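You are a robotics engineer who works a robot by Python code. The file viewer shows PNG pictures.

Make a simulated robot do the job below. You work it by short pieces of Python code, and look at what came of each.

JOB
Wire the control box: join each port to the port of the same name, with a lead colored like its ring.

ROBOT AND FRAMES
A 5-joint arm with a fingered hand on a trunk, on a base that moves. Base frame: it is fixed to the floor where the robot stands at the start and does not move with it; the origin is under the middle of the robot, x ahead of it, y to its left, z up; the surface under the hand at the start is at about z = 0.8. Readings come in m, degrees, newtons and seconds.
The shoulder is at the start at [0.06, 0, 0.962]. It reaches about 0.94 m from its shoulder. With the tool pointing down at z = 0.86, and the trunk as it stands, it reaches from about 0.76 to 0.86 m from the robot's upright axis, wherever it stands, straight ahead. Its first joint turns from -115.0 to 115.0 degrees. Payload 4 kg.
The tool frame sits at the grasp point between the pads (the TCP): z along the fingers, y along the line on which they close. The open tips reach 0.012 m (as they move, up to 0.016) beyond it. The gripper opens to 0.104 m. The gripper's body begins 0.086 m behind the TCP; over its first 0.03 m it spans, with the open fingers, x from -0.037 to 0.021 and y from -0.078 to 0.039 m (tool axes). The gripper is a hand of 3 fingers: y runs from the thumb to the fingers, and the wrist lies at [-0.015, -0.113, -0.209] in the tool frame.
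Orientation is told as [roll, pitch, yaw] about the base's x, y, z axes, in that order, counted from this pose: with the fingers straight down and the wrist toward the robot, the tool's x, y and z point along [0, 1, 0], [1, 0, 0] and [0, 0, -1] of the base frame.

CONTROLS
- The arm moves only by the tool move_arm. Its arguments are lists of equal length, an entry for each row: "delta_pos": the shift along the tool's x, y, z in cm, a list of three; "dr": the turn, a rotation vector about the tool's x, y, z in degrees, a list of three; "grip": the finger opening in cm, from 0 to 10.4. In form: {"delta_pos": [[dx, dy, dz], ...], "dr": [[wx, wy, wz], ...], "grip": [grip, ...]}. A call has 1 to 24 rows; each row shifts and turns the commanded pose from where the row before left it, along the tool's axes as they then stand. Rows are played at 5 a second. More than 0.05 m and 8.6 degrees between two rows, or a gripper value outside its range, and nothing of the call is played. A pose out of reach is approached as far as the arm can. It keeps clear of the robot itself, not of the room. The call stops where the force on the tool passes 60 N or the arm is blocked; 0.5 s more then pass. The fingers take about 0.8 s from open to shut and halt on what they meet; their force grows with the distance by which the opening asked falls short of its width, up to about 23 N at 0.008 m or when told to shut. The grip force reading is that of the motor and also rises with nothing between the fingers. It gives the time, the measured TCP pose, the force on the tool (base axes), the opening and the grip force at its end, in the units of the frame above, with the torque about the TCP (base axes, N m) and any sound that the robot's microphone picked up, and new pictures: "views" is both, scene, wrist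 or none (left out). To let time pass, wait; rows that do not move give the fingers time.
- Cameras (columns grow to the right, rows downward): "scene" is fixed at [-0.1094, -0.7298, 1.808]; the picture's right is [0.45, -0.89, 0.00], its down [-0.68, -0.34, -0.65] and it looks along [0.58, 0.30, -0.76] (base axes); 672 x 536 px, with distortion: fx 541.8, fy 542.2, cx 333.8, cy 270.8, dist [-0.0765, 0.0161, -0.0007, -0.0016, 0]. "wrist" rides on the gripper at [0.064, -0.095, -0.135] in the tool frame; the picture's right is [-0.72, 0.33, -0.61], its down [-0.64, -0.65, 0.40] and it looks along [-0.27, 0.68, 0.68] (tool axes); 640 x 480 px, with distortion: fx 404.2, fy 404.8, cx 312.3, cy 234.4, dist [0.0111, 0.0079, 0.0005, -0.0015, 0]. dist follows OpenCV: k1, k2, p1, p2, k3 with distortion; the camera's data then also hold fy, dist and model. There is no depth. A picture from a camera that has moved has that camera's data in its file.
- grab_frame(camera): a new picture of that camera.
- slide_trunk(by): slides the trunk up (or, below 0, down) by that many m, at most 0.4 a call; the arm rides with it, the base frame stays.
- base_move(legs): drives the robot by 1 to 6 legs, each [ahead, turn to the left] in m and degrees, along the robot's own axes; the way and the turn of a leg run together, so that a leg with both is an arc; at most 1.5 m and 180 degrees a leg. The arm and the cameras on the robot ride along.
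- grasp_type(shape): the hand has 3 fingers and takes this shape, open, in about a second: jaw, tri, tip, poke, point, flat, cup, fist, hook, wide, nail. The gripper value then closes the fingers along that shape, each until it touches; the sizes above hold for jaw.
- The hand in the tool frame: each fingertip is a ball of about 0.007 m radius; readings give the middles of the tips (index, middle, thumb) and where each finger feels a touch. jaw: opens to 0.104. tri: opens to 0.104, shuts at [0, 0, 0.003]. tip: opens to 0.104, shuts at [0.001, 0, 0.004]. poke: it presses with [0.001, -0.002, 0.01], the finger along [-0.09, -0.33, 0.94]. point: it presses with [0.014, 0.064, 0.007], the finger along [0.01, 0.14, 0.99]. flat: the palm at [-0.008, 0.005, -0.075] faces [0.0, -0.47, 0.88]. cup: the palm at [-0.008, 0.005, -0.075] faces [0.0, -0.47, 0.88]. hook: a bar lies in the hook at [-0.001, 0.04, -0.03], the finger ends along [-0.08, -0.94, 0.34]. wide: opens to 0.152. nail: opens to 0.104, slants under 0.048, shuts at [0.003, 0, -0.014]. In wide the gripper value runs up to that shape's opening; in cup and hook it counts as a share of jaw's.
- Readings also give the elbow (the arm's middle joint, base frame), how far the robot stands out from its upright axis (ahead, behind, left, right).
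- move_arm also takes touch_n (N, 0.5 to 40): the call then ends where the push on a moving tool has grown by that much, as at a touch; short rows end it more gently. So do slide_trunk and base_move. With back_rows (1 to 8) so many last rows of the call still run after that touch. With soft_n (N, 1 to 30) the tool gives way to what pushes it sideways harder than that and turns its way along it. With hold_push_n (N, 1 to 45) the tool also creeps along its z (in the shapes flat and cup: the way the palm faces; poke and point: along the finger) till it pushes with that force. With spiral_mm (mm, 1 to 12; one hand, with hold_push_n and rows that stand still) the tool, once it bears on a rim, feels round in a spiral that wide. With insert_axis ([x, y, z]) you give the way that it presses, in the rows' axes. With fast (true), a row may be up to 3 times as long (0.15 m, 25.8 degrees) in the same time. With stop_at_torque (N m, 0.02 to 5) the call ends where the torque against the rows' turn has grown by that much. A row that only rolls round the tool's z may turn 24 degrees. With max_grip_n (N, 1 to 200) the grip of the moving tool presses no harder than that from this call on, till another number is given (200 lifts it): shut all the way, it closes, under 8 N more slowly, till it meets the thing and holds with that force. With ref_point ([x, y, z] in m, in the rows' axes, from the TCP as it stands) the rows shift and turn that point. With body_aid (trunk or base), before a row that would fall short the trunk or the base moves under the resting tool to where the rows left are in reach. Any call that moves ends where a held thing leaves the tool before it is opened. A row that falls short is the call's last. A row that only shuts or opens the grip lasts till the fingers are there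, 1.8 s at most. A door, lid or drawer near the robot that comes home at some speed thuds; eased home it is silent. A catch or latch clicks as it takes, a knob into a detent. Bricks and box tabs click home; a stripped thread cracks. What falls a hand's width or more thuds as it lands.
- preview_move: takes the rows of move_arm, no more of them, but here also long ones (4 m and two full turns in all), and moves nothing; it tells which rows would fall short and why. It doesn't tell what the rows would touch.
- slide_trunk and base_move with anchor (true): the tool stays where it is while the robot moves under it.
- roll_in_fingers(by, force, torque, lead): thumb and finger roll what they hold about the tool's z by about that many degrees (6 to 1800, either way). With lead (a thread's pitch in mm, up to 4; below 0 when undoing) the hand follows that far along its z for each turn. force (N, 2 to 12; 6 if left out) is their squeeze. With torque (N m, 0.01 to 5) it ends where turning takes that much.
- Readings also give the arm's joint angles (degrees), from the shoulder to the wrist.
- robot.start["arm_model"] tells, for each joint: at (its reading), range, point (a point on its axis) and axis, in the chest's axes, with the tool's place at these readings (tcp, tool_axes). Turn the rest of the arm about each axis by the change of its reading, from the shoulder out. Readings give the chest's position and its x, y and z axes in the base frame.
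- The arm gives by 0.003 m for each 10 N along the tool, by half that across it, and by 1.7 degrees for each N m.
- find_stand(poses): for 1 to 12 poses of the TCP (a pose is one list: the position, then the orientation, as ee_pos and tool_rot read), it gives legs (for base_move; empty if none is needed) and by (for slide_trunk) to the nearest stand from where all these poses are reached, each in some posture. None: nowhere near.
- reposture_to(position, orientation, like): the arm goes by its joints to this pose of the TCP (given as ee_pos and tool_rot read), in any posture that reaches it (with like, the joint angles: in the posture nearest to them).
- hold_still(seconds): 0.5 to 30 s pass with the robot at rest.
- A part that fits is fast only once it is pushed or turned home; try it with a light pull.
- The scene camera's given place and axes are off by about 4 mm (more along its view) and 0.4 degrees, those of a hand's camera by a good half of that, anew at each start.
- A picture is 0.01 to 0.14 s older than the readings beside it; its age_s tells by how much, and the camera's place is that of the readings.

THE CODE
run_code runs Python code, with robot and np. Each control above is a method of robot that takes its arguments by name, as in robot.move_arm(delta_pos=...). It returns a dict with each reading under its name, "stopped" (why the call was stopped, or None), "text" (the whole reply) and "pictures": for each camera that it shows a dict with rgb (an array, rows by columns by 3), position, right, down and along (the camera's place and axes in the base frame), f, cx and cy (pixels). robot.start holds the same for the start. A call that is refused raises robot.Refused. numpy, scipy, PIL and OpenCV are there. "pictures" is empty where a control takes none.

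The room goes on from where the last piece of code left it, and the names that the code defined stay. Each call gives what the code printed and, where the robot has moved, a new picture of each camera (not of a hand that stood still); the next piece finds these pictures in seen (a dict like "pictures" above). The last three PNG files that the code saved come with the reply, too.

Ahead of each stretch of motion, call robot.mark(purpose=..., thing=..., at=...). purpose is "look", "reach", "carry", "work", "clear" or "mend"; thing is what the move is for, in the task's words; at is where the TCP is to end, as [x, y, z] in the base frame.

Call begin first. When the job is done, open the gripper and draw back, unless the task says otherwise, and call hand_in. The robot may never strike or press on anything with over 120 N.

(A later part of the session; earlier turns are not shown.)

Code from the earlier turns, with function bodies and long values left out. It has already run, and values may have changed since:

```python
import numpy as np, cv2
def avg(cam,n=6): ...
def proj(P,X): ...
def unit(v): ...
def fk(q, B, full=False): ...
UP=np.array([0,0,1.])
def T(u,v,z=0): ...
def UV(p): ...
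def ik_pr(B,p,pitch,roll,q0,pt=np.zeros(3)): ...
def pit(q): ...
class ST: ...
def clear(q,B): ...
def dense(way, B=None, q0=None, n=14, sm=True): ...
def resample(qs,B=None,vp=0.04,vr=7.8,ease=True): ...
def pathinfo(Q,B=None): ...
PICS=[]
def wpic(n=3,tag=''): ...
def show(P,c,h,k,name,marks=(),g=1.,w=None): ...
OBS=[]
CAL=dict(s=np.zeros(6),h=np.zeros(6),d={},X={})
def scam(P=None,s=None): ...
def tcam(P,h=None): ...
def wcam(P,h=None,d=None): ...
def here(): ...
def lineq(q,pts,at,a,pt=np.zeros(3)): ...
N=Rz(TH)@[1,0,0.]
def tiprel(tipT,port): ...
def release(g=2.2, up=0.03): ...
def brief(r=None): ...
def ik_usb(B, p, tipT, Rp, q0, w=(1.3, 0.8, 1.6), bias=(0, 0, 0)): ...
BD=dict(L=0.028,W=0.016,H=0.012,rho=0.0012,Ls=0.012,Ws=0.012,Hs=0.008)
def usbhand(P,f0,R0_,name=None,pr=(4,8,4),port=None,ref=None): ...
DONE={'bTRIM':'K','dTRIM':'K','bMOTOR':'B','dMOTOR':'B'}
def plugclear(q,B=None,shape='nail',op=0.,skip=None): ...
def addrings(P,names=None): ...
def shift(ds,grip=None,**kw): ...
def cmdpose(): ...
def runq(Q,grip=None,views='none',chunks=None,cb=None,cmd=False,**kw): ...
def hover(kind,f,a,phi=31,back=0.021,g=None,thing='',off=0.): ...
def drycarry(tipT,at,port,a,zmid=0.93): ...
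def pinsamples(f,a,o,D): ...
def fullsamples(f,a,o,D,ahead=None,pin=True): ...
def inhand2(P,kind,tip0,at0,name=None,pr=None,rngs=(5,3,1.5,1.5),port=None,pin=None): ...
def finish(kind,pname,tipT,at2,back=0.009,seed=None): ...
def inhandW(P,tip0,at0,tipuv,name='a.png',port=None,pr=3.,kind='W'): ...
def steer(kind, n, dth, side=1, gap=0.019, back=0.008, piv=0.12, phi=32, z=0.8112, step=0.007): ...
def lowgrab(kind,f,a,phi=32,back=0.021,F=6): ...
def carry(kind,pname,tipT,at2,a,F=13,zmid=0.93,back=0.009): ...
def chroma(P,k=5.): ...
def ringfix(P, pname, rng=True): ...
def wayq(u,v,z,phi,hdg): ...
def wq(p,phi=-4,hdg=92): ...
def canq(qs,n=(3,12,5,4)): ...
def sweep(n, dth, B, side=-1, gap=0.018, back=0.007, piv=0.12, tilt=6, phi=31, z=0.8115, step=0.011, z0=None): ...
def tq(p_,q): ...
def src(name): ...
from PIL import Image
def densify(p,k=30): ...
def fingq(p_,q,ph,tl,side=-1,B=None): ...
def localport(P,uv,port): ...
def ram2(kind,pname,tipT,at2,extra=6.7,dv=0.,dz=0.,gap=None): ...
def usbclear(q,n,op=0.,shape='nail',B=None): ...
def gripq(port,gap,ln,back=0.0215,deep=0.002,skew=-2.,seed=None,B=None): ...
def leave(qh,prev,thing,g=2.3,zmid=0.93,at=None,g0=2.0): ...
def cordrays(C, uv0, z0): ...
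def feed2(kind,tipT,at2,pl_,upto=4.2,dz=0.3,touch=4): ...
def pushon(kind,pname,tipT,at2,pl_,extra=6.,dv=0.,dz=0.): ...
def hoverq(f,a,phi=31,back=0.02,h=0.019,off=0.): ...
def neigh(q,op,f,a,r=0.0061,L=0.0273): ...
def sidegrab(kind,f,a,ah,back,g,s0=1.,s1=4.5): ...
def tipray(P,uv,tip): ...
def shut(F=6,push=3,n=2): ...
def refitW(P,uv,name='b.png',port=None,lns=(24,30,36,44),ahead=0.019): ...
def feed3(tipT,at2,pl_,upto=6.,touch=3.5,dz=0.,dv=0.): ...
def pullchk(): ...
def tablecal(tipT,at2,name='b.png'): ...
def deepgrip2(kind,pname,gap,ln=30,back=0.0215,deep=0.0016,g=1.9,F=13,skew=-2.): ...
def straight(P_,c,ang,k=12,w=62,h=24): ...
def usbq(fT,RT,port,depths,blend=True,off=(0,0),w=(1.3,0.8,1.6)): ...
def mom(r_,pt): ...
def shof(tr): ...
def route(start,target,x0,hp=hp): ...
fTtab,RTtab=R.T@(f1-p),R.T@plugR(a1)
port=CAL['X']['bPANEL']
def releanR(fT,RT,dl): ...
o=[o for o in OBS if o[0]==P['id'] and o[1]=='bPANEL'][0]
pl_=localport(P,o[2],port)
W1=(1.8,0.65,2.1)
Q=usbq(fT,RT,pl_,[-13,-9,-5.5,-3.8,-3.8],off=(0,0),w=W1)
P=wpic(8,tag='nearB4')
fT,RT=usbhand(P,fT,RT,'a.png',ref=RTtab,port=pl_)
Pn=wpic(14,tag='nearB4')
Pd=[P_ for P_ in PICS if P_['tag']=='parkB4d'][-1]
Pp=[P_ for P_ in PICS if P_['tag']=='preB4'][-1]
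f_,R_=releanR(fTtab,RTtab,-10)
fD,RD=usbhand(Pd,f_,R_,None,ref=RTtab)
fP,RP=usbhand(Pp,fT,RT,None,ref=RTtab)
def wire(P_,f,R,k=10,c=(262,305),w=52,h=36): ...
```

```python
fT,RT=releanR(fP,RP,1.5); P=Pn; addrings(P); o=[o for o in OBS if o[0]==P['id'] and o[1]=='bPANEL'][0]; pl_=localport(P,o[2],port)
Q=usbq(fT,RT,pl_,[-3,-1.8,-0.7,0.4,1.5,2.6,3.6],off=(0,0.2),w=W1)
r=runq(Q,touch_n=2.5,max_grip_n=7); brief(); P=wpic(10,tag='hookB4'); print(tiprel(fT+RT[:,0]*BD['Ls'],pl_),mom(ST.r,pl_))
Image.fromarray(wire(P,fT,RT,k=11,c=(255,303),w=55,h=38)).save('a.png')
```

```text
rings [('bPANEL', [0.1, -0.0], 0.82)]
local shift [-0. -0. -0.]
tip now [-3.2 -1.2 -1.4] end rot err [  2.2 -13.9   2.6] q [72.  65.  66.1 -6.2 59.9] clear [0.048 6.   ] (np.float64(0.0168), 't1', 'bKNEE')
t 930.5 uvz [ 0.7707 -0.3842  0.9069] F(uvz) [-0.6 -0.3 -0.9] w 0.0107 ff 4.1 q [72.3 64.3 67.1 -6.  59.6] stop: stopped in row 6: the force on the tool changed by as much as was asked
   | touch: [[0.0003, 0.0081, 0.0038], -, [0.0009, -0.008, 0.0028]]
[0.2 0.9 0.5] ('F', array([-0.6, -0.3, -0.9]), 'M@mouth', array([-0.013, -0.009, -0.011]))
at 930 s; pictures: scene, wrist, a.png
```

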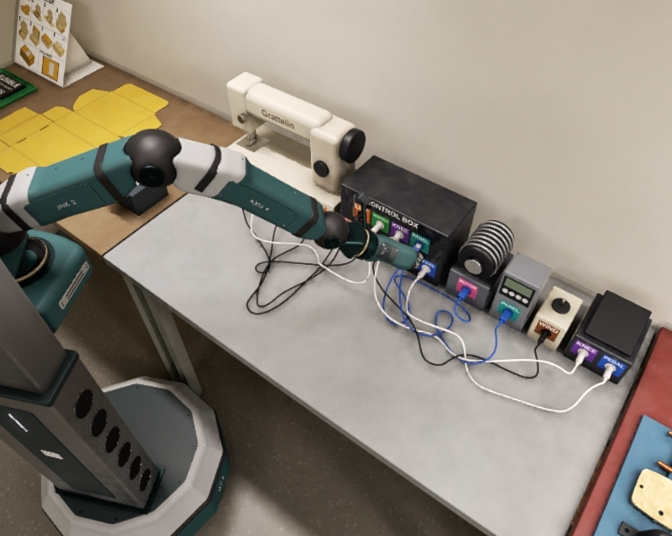

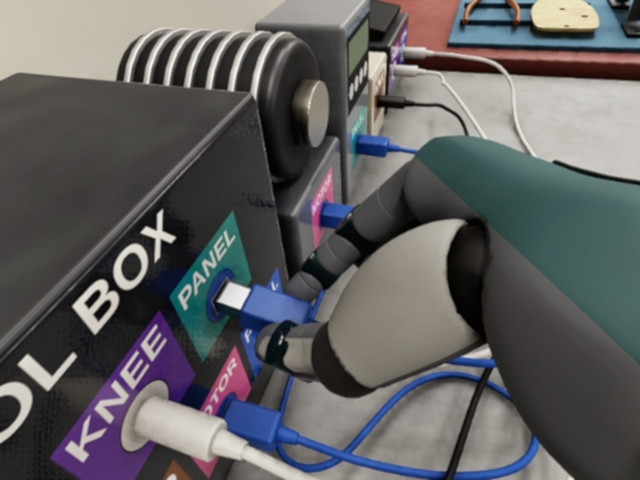

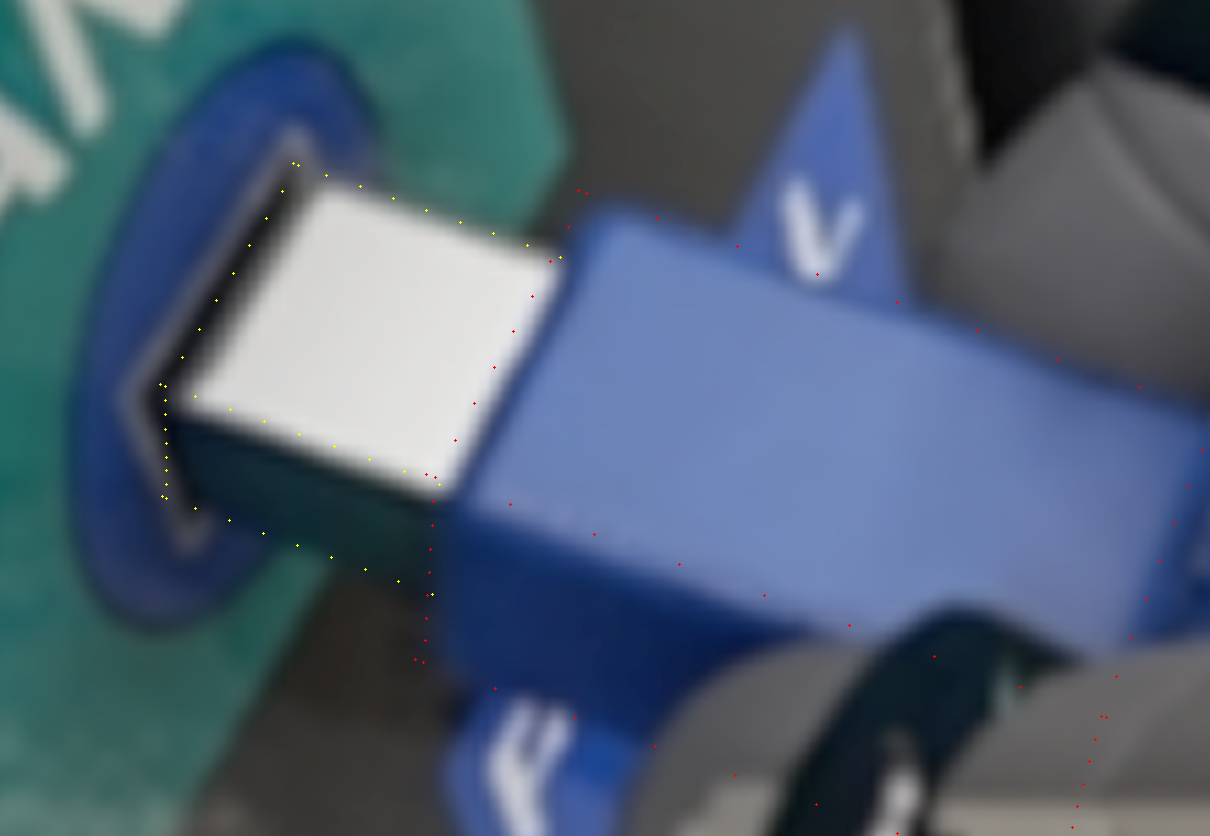

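```python
fT=fT-RT[:,0]*0.0005
fL,RL=releanR(fT,RT,17.); tpL=fL+RL[:,0]*BD['Ls']
qL,ep,eo=ik_usb(ST.B,pl_+T(3.8,0.3,0.6)/1000,tpL,RL,ST.q); p,R=here()
qa=lineq(ST.q,[p+N*0.0016],R.T@N,N)[0]; print(qL.round(1),eo.round(1),(UV(fk(qL,ST.B)[0]-p)*1000).round(1),plugclear(qL,shape='tip'))
Q=np.array([qa+(qL-qa)*t for t in (0,0.12,0.3,0.5,0.7,0.88,1,1)])
r=runq(Q,touch_n=6.5,max_grip_n=10); brief(); P=wpic(10,tag='levelB4'); print(mom(ST.r,pl_),ST.r['fingertips'])
fT2,RT2=usbhand(P,fL,RL,'a.png',ref=RTtab,port=pl_)
```

```text
[ 72.   64.3  69.6 -13.1  63.4] [ 0.7 -1.9  1.1] [3.5 0.2 5.8] (np.float64(0.0177), 't1', 'bKNEE')
t 932.4 uvz [ 0.7717 -0.383   0.9128] F(uvz) [-4.3  0.4 -1.3] w 0.0114 ff 9.8 q [ 72.1  64.2  69.8 -13.3  63.2] stop: None
   | touch: [[-0.0003, 0.0078, 0.004], -, [0.0009, -0.0076, 0.0033]]
('F', array([-4.3,  0.4, -1.3]), 'M@mouth', array([-0.011,  0.007, -0.015])) [[0.0003, 0.0128, 0.0043], [-0.0083, -0.0018, -0.058], [-0.0006, -0.0126, 0.0032]]
usbhand lean 45.3 skew -3.7 turned(r,p,y) [ 1.6 -1.6  5.5] sd [0.3 0.4 0.6 0.8 0.6 0.4] pinch at [-18.1   0.5   2. ] ['20/36', '17/17', '4/17'] score 33.9
   tip-port [2.8 0.6 0.1] rot err (roll,pitch,yaw) [ 1.7 -4.8  2.7]
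a.png origin [168 259] k 6
at 932 s; pictures: scene, wrist, a.png
```

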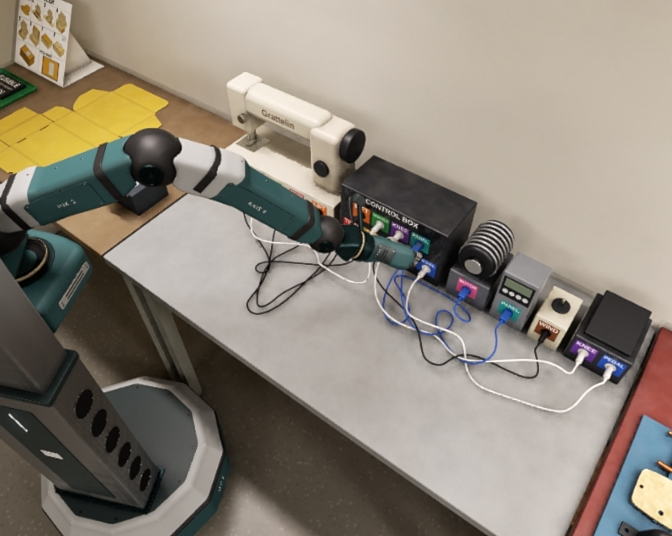

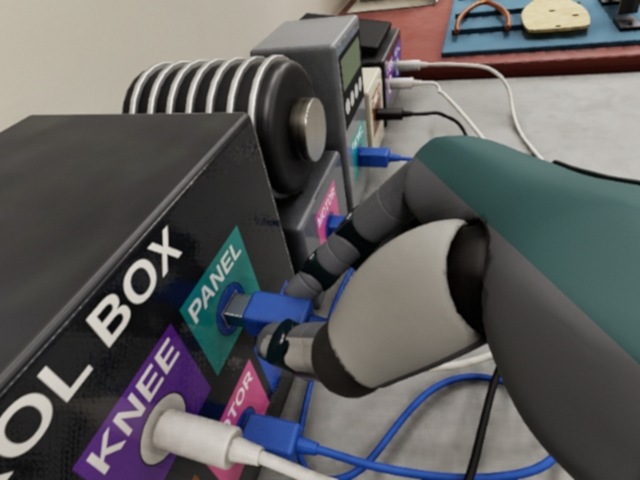

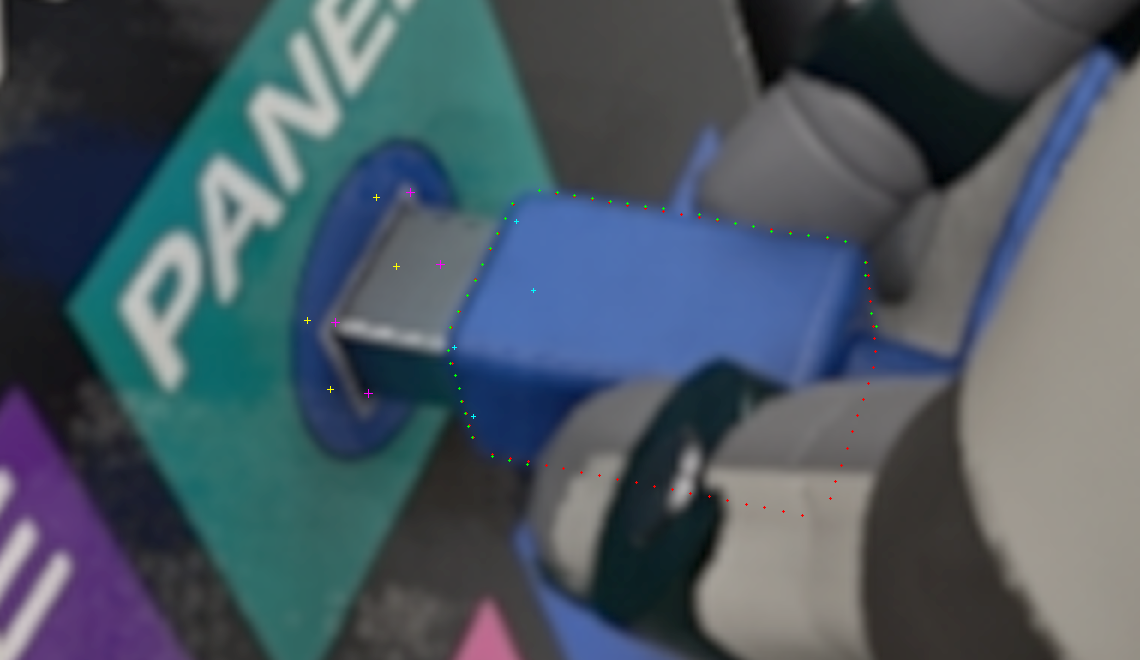

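```python
r=shift([(1.0,0.7,1.4),(1.5,1.3,2.4),(2.6,1.4,2.6),(4.2,1.4,2.6),(5.7,1.4,2.6),(7.0,1.4,2.6)],touch_n=6,max_grip_n=15,cmd=True); print(mom(ST.r,pl_),ST.r['fingertips'])
P=wpic(8,tag='slideB4'); fT2,RT2=usbhand(P,*releanR(fT2,RT2,3.5),'a.png',ref=RTtab,port=pl_)
```

```text
t 934.1 uvz [ 0.7769 -0.3835  0.9145] F(uvz) [-8.8  0.3 -2.1] w 0.0109 ff 14.7 q [ 71.8  64.3  68.6 -11.4  64.1] stop: None
   | touch: [[-0.0004, 0.0093, 0.0037], -, [-0.0003, -0.0071, 0.0026]]
('F', array([-8.8,  0.3, -2.1]), 'M@mouth', array([ 0.009, -0.029, -0.046])) [[0.0003, 0.0128, 0.0043], [-0.0083, -0.0018, -0.058], [0.0, -0.0125, 0.0035]]
usbhand lean 51.9 skew -1.9 turned(r,p,y) [0.5 4.8 3.6] sd [0.3 0.4 0.6 0.9 0.7 0.5] pinch at [-16.9   0.3   1.5] ['20/36', '12/17', '6/17'] score 29.2
   tip-port [ 5.9 -0.5  0.2] rot err (roll,pitch,yaw) [2.  1.7 0.5]
a.png origin [171 260] k 6
at 934 s; pictures: scene, wrist, a.png
```

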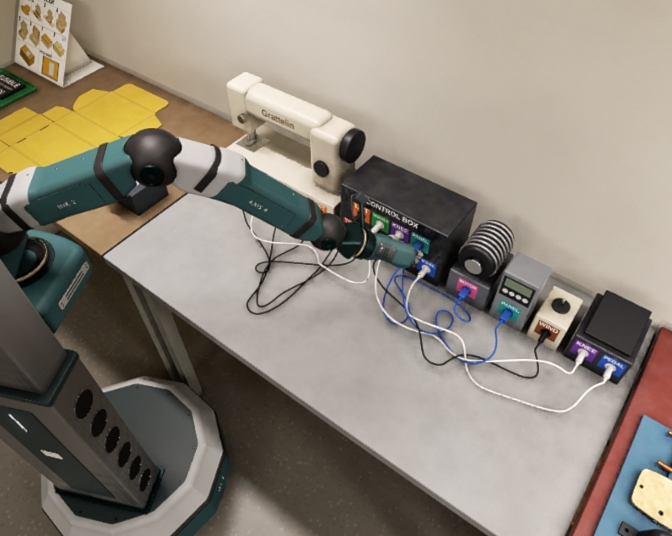

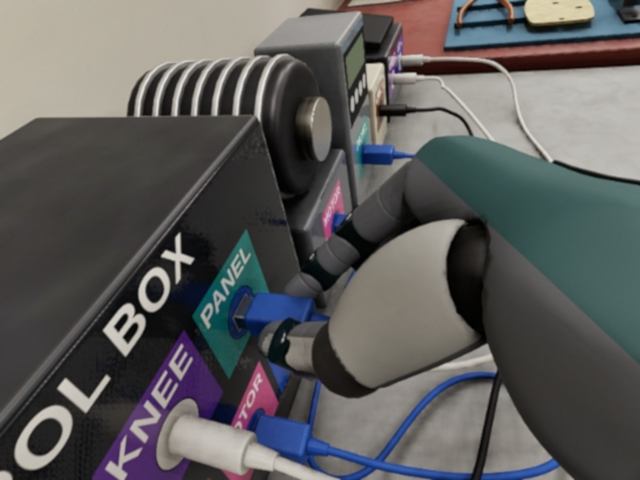

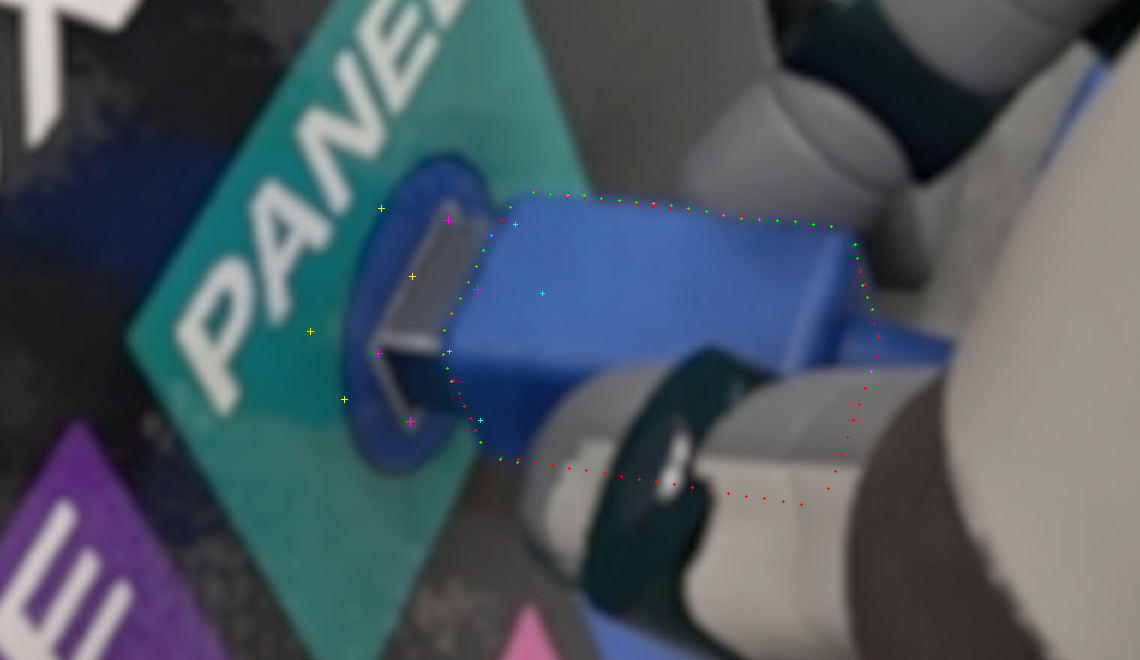

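```python
print(UV(cmdpose()[0]-here()[0])*1000)
r=shift([(u,0.5,-0.7) for u in (3.5,5.5,7.5,9.2,10.4)],touch_n=10,max_grip_n=17,cmd=True); snap='snap' in r['text']; print(mom(ST.r,pl_),ST.r['fingertips'])
if snap: pullchk(); DONE['bPANEL']='B'
P=wpic(6,tag='homeB4'); show(P,(260,310),45,6,'a.png',w=75,g=.75); print(snap)
```

```text
[ 2.6399 -0.1269  0.3532]
t 935.4 uvz [ 0.7827 -0.3826  0.9139] F(uvz) [-14.3   0.5  -2.2] w 0.0122 ff 16.8 q [71.5 65.1 66.6 -9.3 65.1] stop: None
   | touch: [[0.0006, 0.0095, 0.0044], -, [0.0013, -0.0073, 0.0028]]
   | heard: snap
('F', array([-14.3,   0.5,  -2.2]), 'M@mouth', array([ 0.012, -0.002, -0.018])) [[0.0012, 0.0129, 0.0038], [-0.0083, -0.0018, -0.058], [0.0, -0.0125, 0.0035]]
t 936.4 uvz [ 0.7811 -0.3815  0.9137] F(uvz) [ 0.8 -0.8 -2.1] w 0.0119 ff 16.9 q [ 71.7  64.6  68.1 -11.3  64.1] stop: None
   | meanF(uvz) [ 1.5 -1.2 -1.9]
   | touch: [[0.0014, 0.0087, 0.0036], -, [0.0014, -0.0069, 0.0028]]
t 937.3 uvz [ 0.7806 -0.3813  0.9135] F(uvz) [ 5.2 -0.6 -3.1] w 0.0119 ff 16.8 q [ 71.7  64.5  68.4 -11.5  64.2] stop: None
   | meanF(uvz) [ 4.5 -1.6 -2.2]
   | touch: [[0.0013, 0.0087, 0.004], -, [0.0028, -0.0075, 0.0032]]
a.png origin 185 265 k 6
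True
at 937 s; pictures: scene, wrist, a.png
```

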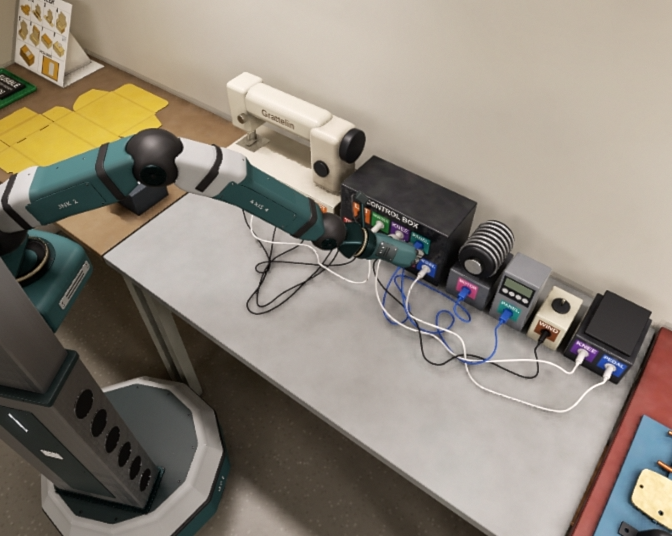

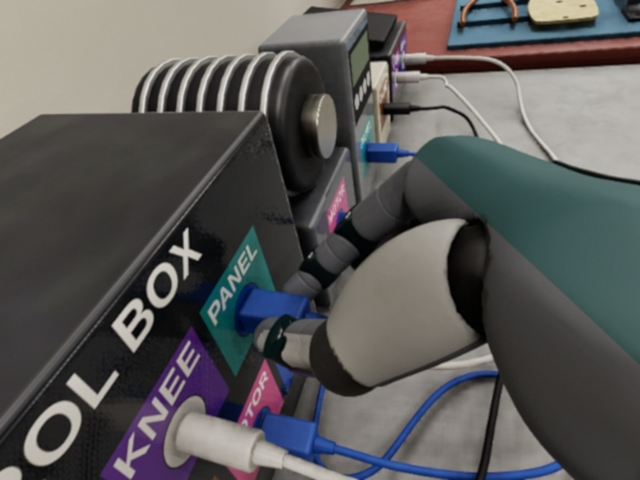

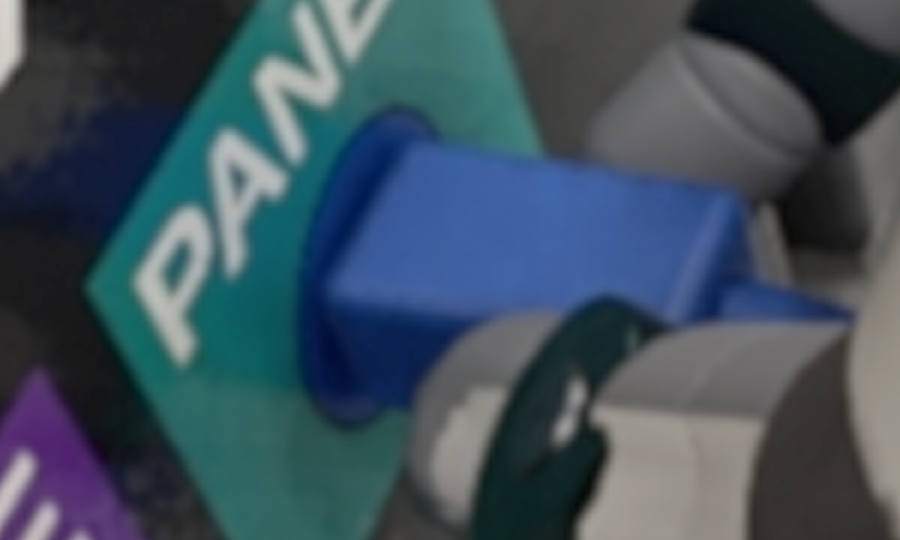

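```python
Cs=scam(avg('scene',2)); names_=[n for n in CAL['X'] if n in DONE]; cpos=Cs['position']
def hide(q):
    p,R,pts=fk(q,ST.B,True); S=[(pts[i]+(pts[i+1]-pts[i])*t,0.07) for i in (1,2) for t in np.linspace(0,1,6)]+[(pts[3]+(p-pts[3])*t,0.055) for t in np.linspace(0,1,5)]+[(p+R@np.array([0.064,-0.095,-0.135]),0.03)]
    m=9
    for n in names_:
        d=unit(CAL['X'][n]-N*0.02-cpos)
        for c,r_ in S: m=min(m,np.linalg.norm(np.cross(c-cpos,d))-r_)
    return m
res_=[]
for u_ in (0.42,0.46,0.5,0.55,0.6):
  for v_ in (-0.35,-0.3,-0.25,-0.2,-0.15,-0.1):
    for z_ in (0.96,1.0):
        q,e=ik_pr(ST.B,T(u_,v_,z_),140.,55.,ST.q)
        if e<0.1: res_.append((round(np.linalg.norm(T(u_,v_,z_)-here()[0]),3),round(hide(q),3),u_,v_,z_,q.round().tolist()))
for x in sorted([x for x in res_ if x[1]>0.012])[:8]: print(x)
```

```text
(np.float64(0.286), np.float64(0.022), 0.5, -0.35, 0.96, [88.0, 33.0, 110.0, -3.0, 55.0])
(np.float64(0.296), np.float64(0.024), 0.5, -0.3, 0.96, [86.0, 28.0, 119.0, -7.0, 55.0])
(np.float64(0.313), np.float64(0.026), 0.5, -0.25, 0.96, [83.0, 23.0, 127.0, -11.0, 55.0])
(np.float64(0.325), np.float64(0.048), 0.46, -0.35, 0.96, [92.0, 30.0, 115.0, -5.0, 55.0])
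(np.float64(0.33), np.float64(0.018), 0.55, -0.15, 0.96, [72.0, 19.0, 135.0, -14.0, 55.0])
(np.float64(0.333), np.float64(0.022), 0.46, -0.35, 1.0, [92.0, 25.0, 114.0, 1.0, 55.0])
(np.float64(0.334), np.float64(0.05), 0.46, -0.3, 0.96, [90.0, 25.0, 123.0, -9.0, 55.0])
(np.float64(0.337), np.float64(0.029), 0.5, -0.2, 0.96, [80.0, 19.0, 135.0, -14.0, 55.0])
at 937 s; pictures: none, as the robot has not moved
```

```python
Qr=release(); p1=fk(Qr[-1],ST.B)[0]; pe=T(0.49,-0.345,0.97)
Q=np.r_[Qr,resample(dense([(p1-N*0.06+UP*0.035,pit(Qr[-1])+3,Qr[-1][4]-2),(pe,140.,55.)],q0=Qr[-1]))]; pathinfo(Q[4:])
us=[UV(fk(q,ST.B)[0])[0] for q in Q]; n1=int(np.argmax(np.array(us)<0.67))+1; print(len(Q),n1,[plugclear(q,shape='tip',op=0.007,skip='bPANEL')[0] for q in Q[:7]])
robot.mark(purpose='clear',thing='blue lead in the PANEL port of the control box',at=[float(x) for x in pe])
r=runq(Q[:n1],grip=[2.4]*n1,cmd=True); brief(); P=wpic(8,tag='final1'); Image.fromarray(cv2.resize(P['rgb'],None,fx=2,fy=2,interpolation=cv2.INTER_CUBIC)).save('a.png')
if not r['stopped']:
    m_=len(Q)-n1; r=runq(Q[n1:],grip=[float(min(10.4,2.4+8*(i+1)/max(1,m_-1))) for i in range(m_)]); brief(); P=wpic(8,tag='final2'); Image.fromarray(cv2.resize(P['rgb'],None,fx=2,fy=2,interpolation=cv2.INTER_CUBIC)).save('b.png')
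C=avg('scene',16); show(C,(430,280),135,3.4,'c.png',w=225)
```

```text
rows 8 min clear 0.084 part 5 row 0 qmin [ 74.  30.  78. -13.  55.] qmax [ 89.  57. 112.  -3.  64.]
12 7 [np.float64(0.0099), np.float64(0.0121), np.float64(0.0162), np.float64(0.0212), np.float64(0.0333), np.float64(0.0632), np.float64(0.0969)]
t 939.3 uvz [ 0.6642 -0.3731  0.9573] F(uvz) [ 0.  -0.1 -1. ] w 0.024 ff 0.1 q [ 77.8  46.8  92.  -11.8  61.1] stop: None
t 940.8 uvz [ 0.4868 -0.3451  0.9709] F(uvz) [-0.9  0.3  0.1] w 0.0946 ff 0.1 q [ 89.3  30.1 112.3  -2.2  54.6] stop: None
c.png origin 205 145 k 3.4
at 954 s; pictures: scene, wrist, a.png, b.png, c.png
```

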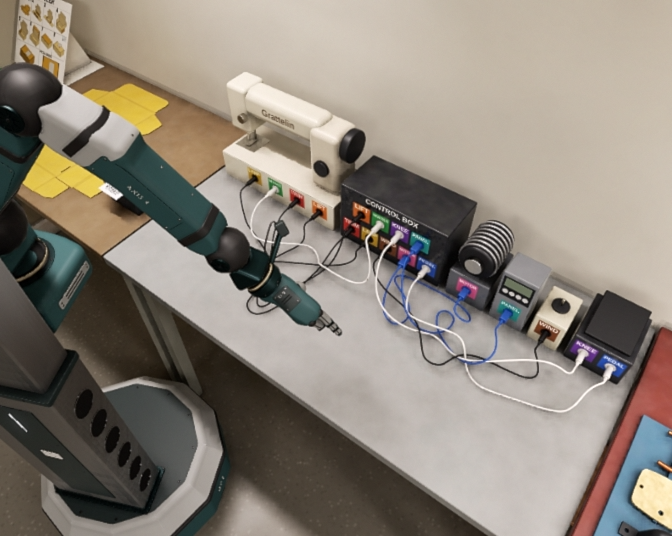

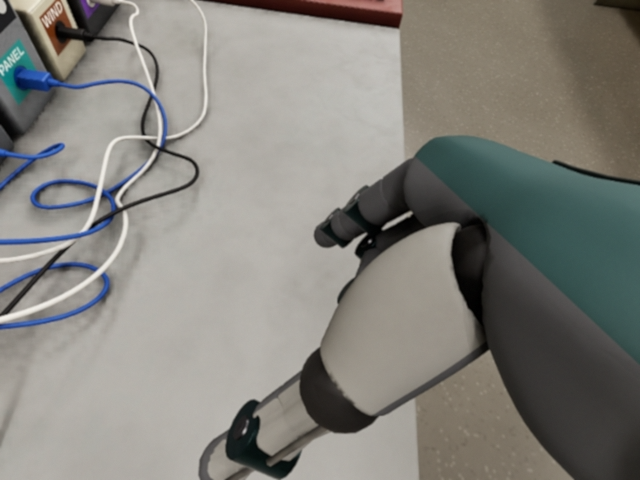

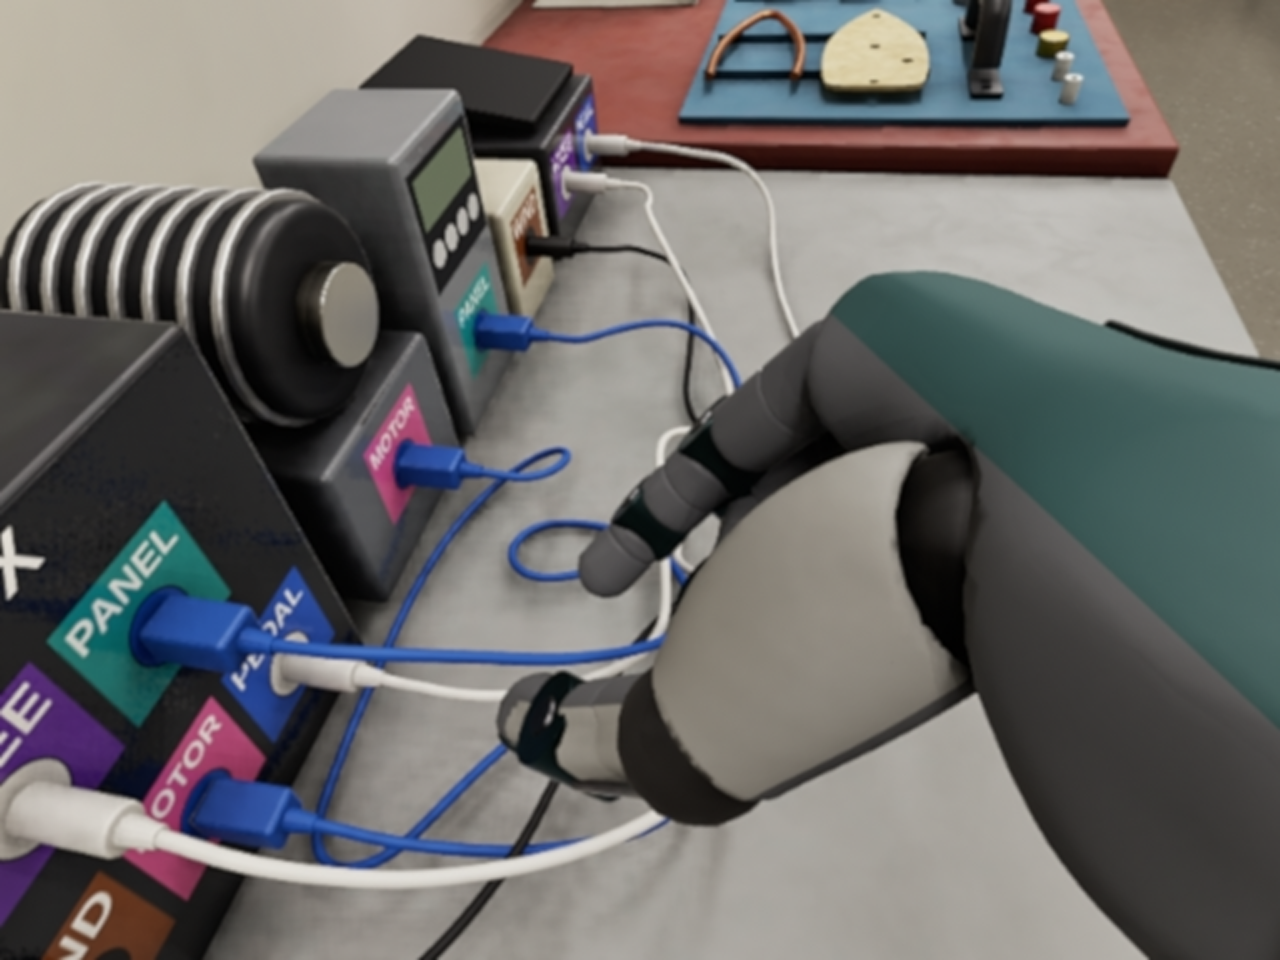

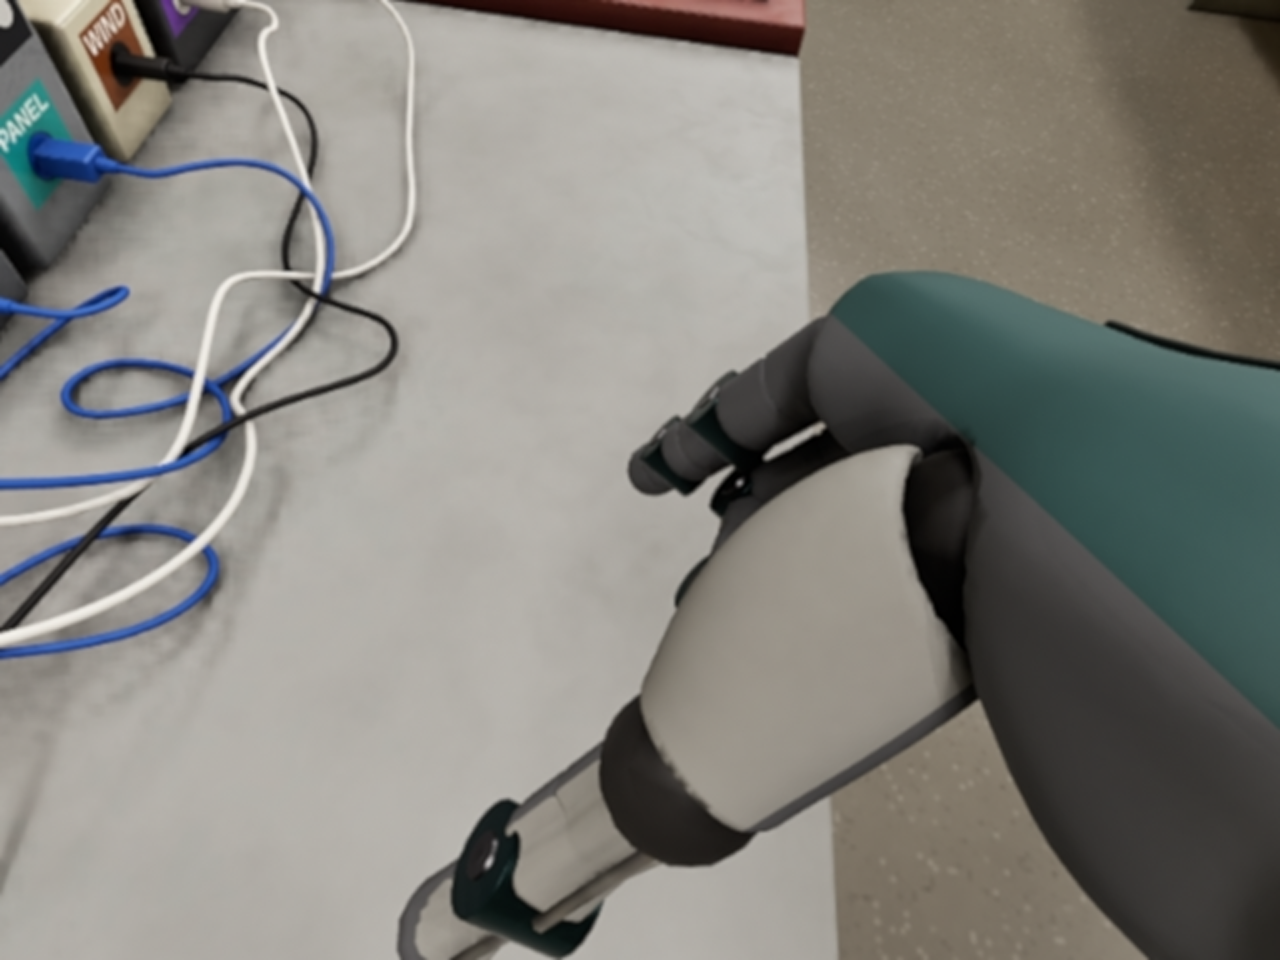

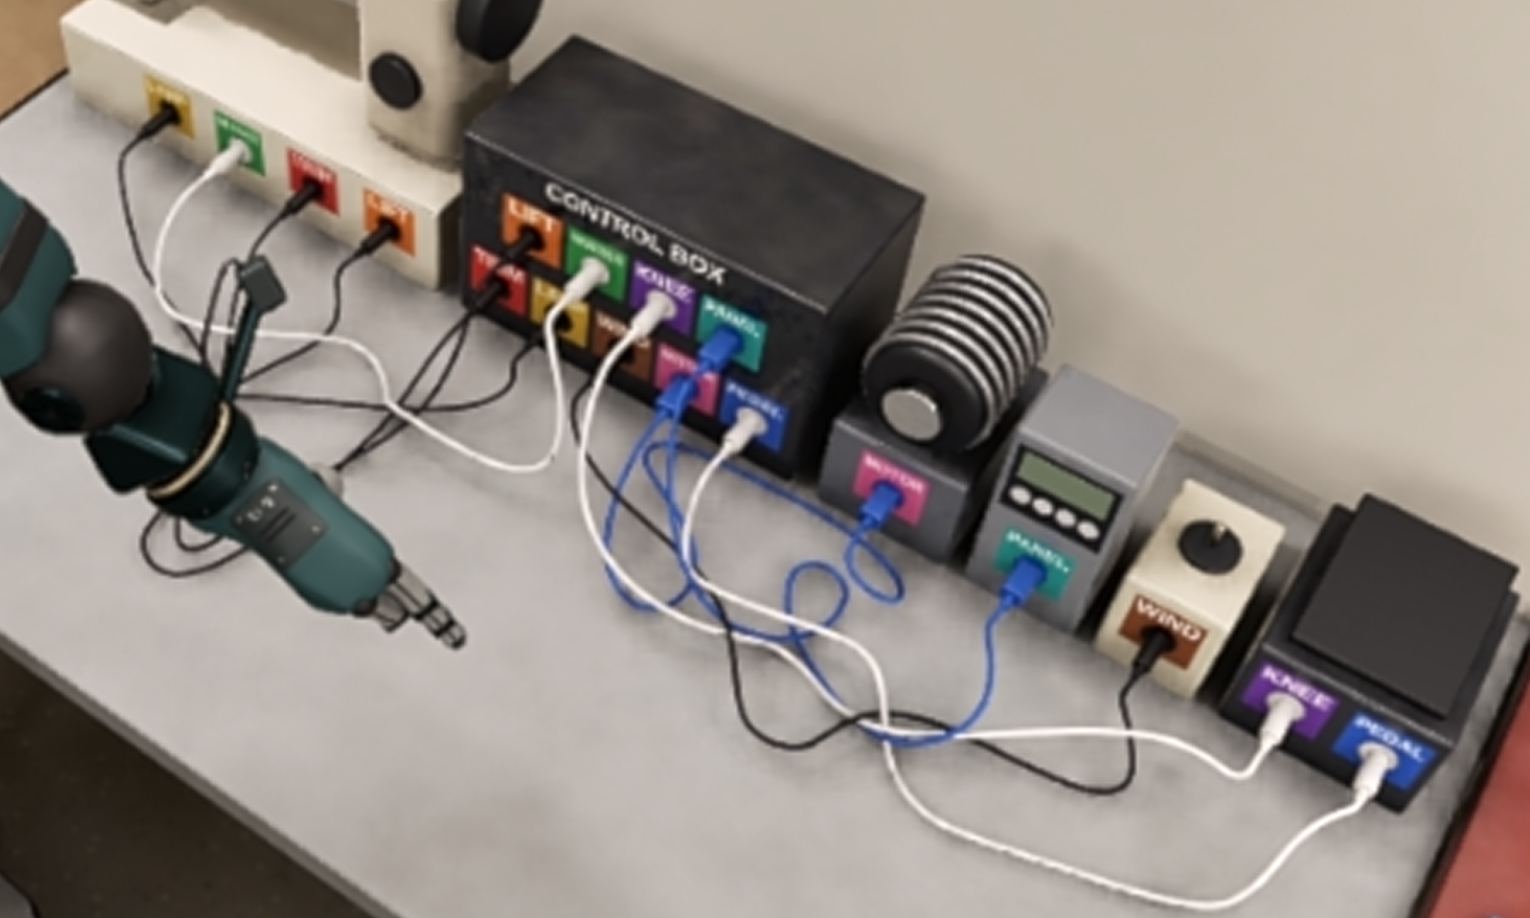

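```python
tD=[P_ for P_ in PICS if P_['r']['time']>560]
cand=[]
for P_ in tD:
    C_=wcam(P_); ok=0; ds=[]
    for (u_,v_) in ((0.62,-0.03),(0.55,-0.1),(0.68,-0.02),(0.5,-0.15),(0.66,-0.15),(0.7,0.05)):
        X=T(u_,v_,0.803); 
        if (X-C_['position'])@C_['along']<0.05: continue
        x,y=proj(C_,X)[0]
        if 0<x<640 and 0<y<480 and not (x>330 and y>140): ok+=1; ds.append(np.linalg.norm(X-C_['position']))
    if ok>=3: cand.append((P_['id'],P_['tag'],P_['r']['time'],ok,round(float(np.mean(ds)),2)))
print(cand)
S0=robot.start['pictures']['scene']; C=avg('scene',12)
a_=show(S0,(430,250),185,2.2,None,w=230); b_=show(C,(430,250),185,2.2,None,w=230)
Image.fromarray(np.hstack([a_,b_])).save('a.png')
show(C,(330,235),75,6.5,'b.png',w=110,g=0.7)
```

```text
[(161, 'carry', 582.2, 3, 0.35), (179, 'carry', 654.0, 4, 0.31), (185, 'retreat', 671.7, 5, 0.32), (236, 'pregraspB3', 850.6, 3, 0.6), (251, 'pregraspB4', 897.0, 5, 0.58), (252, 'gripB4', 901.4, 4, 0.55)]
b.png origin 220 160 k 6.5
at 961 s; pictures: b.png
```

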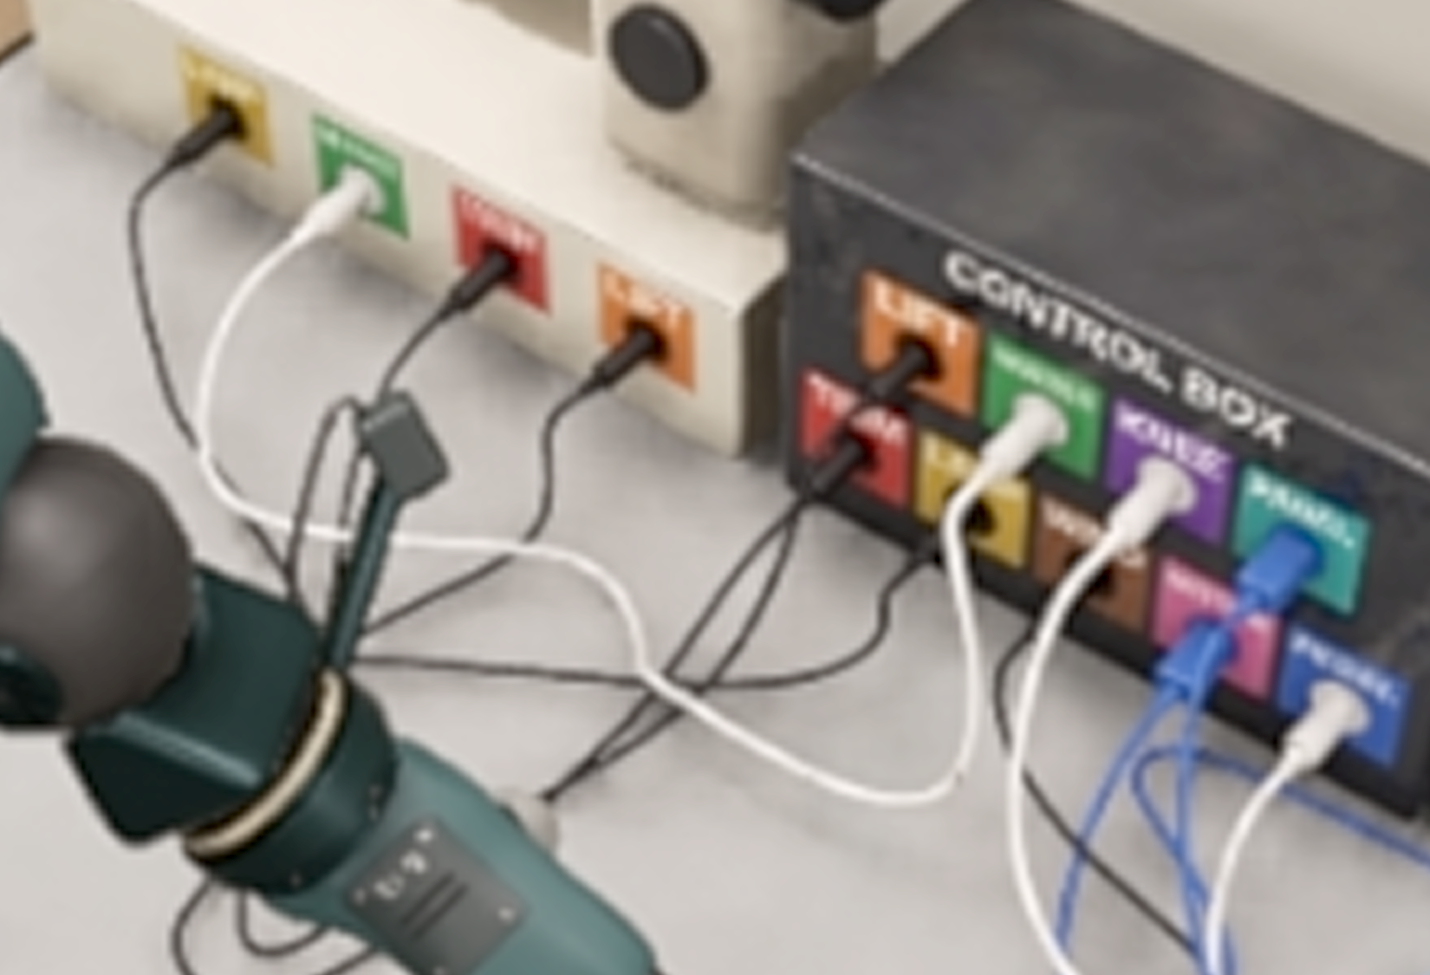

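```python
Image.fromarray(np.hstack([a_,b_])).save('c.png')
Image.fromarray(np.hstack([PICS[179]['rgb'],PICS[185]['rgb']])).save('d.png')
show(PICS[251],(525,45),45,6,'e.png',w=115)
```

```text
e.png origin 410 0 k 6
at 961 s; pictures: d.png, e.png
```

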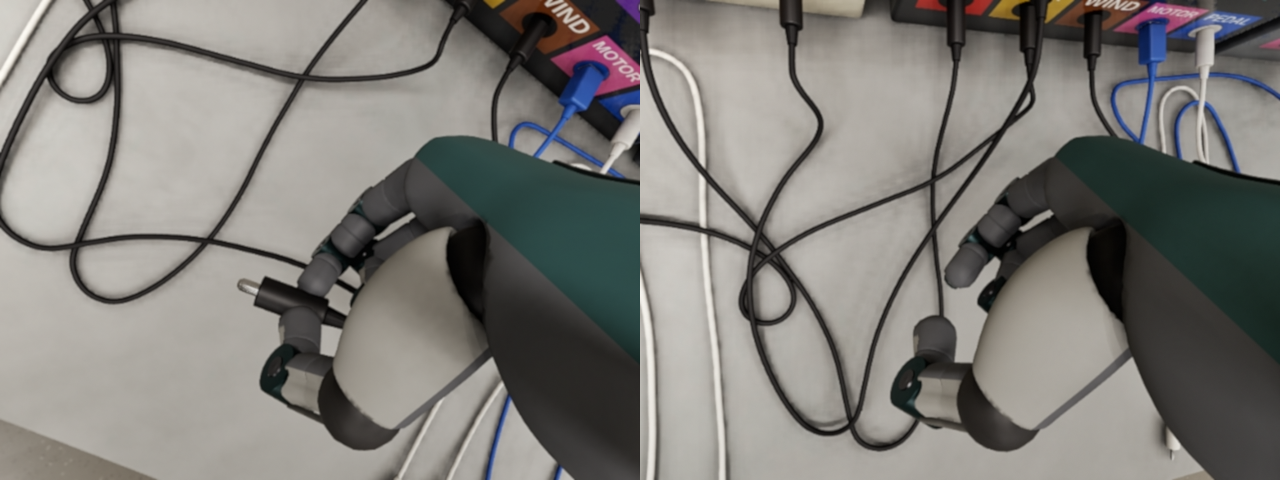

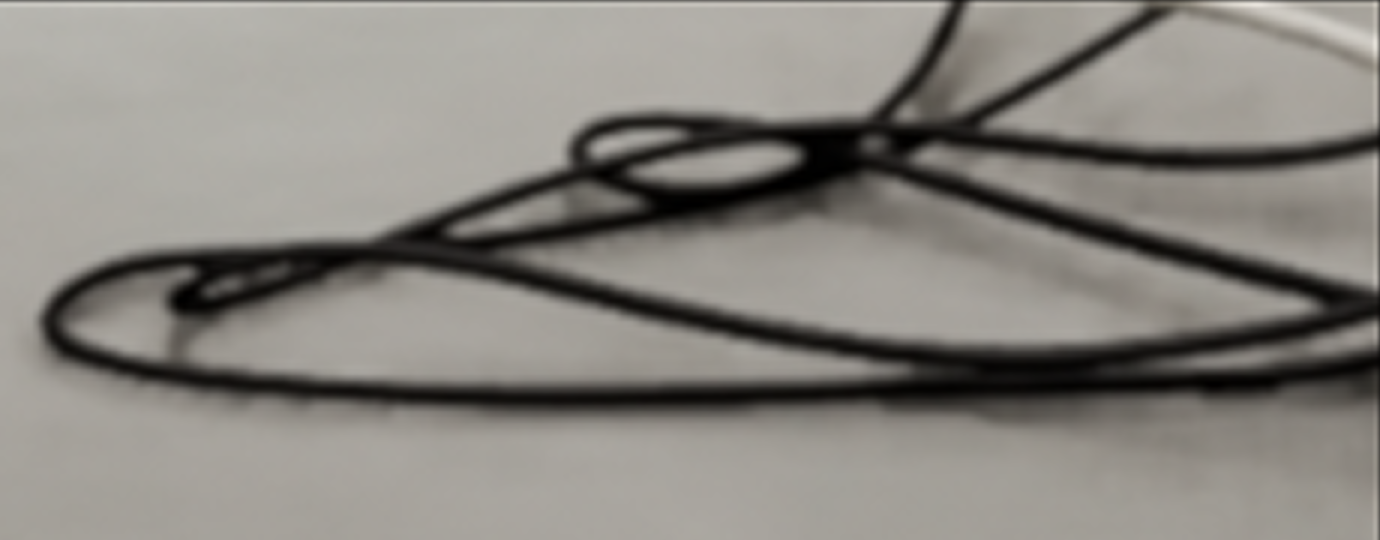

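```python
Image.fromarray(np.hstack([S0['rgb'],C['rgb']])).save('a.png')
g0=cv2.cvtColor(S0['rgb'],cv2.COLOR_RGB2GRAY).astype(np.float32); g1=cv2.cvtColor(C['rgb'],cv2.COLOR_RGB2GRAY).astype(np.float32)
for nm,(x0,y0,x1,y1) in dict(machine=(235,75,365,170),box=(350,155,478,232),motor=(455,218,515,275),panel=(495,252,552,305),wind=(535,284,585,322),pedal=(575,290,652,350),board=(625,450,672,530),card=(90,85,165,120)).items():
    m=cv2.matchTemplate(g1[y0-4:min(536,y1+4),x0-4:min(672,x1+4)],g0[y0:min(y1,532),x0:min(x1,668)],cv2.TM_CCOEFF_NORMED); j=np.unravel_index(m.argmax(),m.shape); print(nm,'shift px',j[1]-4,j[0]-4,round(float(m.max()),2))
print(len(DONE),sorted(DONE)); print(ST.r['gripper_width'],ST.r.get('touch'))
```

```text
machine shift px 0 0 0.23
box shift px 0 0 0.98
motor shift px 0 0 1.0
panel shift px 0 0 1.0
wind shift px 0 0 1.0
pedal shift px 0 0 1.0
board shift px 0 0 1.0
card shift px 2 0 0.43
18 ['bKNEE', 'bLAMP', 'bLIFT', 'bMOTOR', 'bNEEDLE', 'bPANEL', 'bPEDAL', 'bTRIM', 'bWIND', 'dKNEE', 'dLAMP', 'dLIFT', 'dMOTOR', 'dNEEDLE', 'dPANEL', 'dPEDAL', 'dTRIM', 'dWIND']
0.0946 None
at 961 s; pictures: a.png
```

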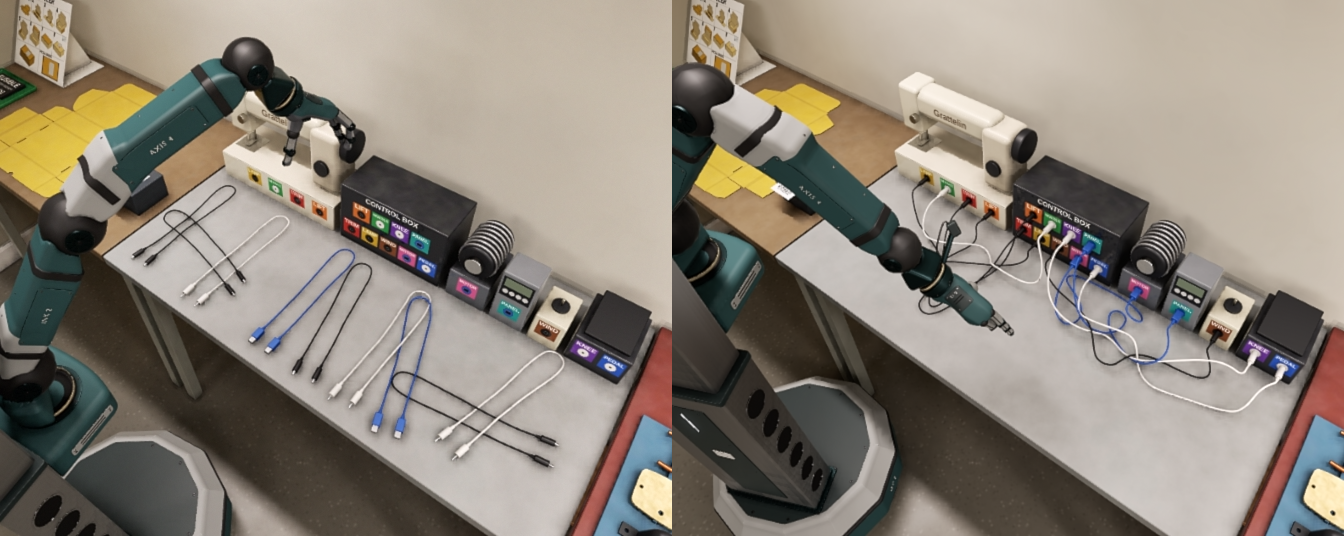

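Request:
hand_in()

```text
Handed in.
```

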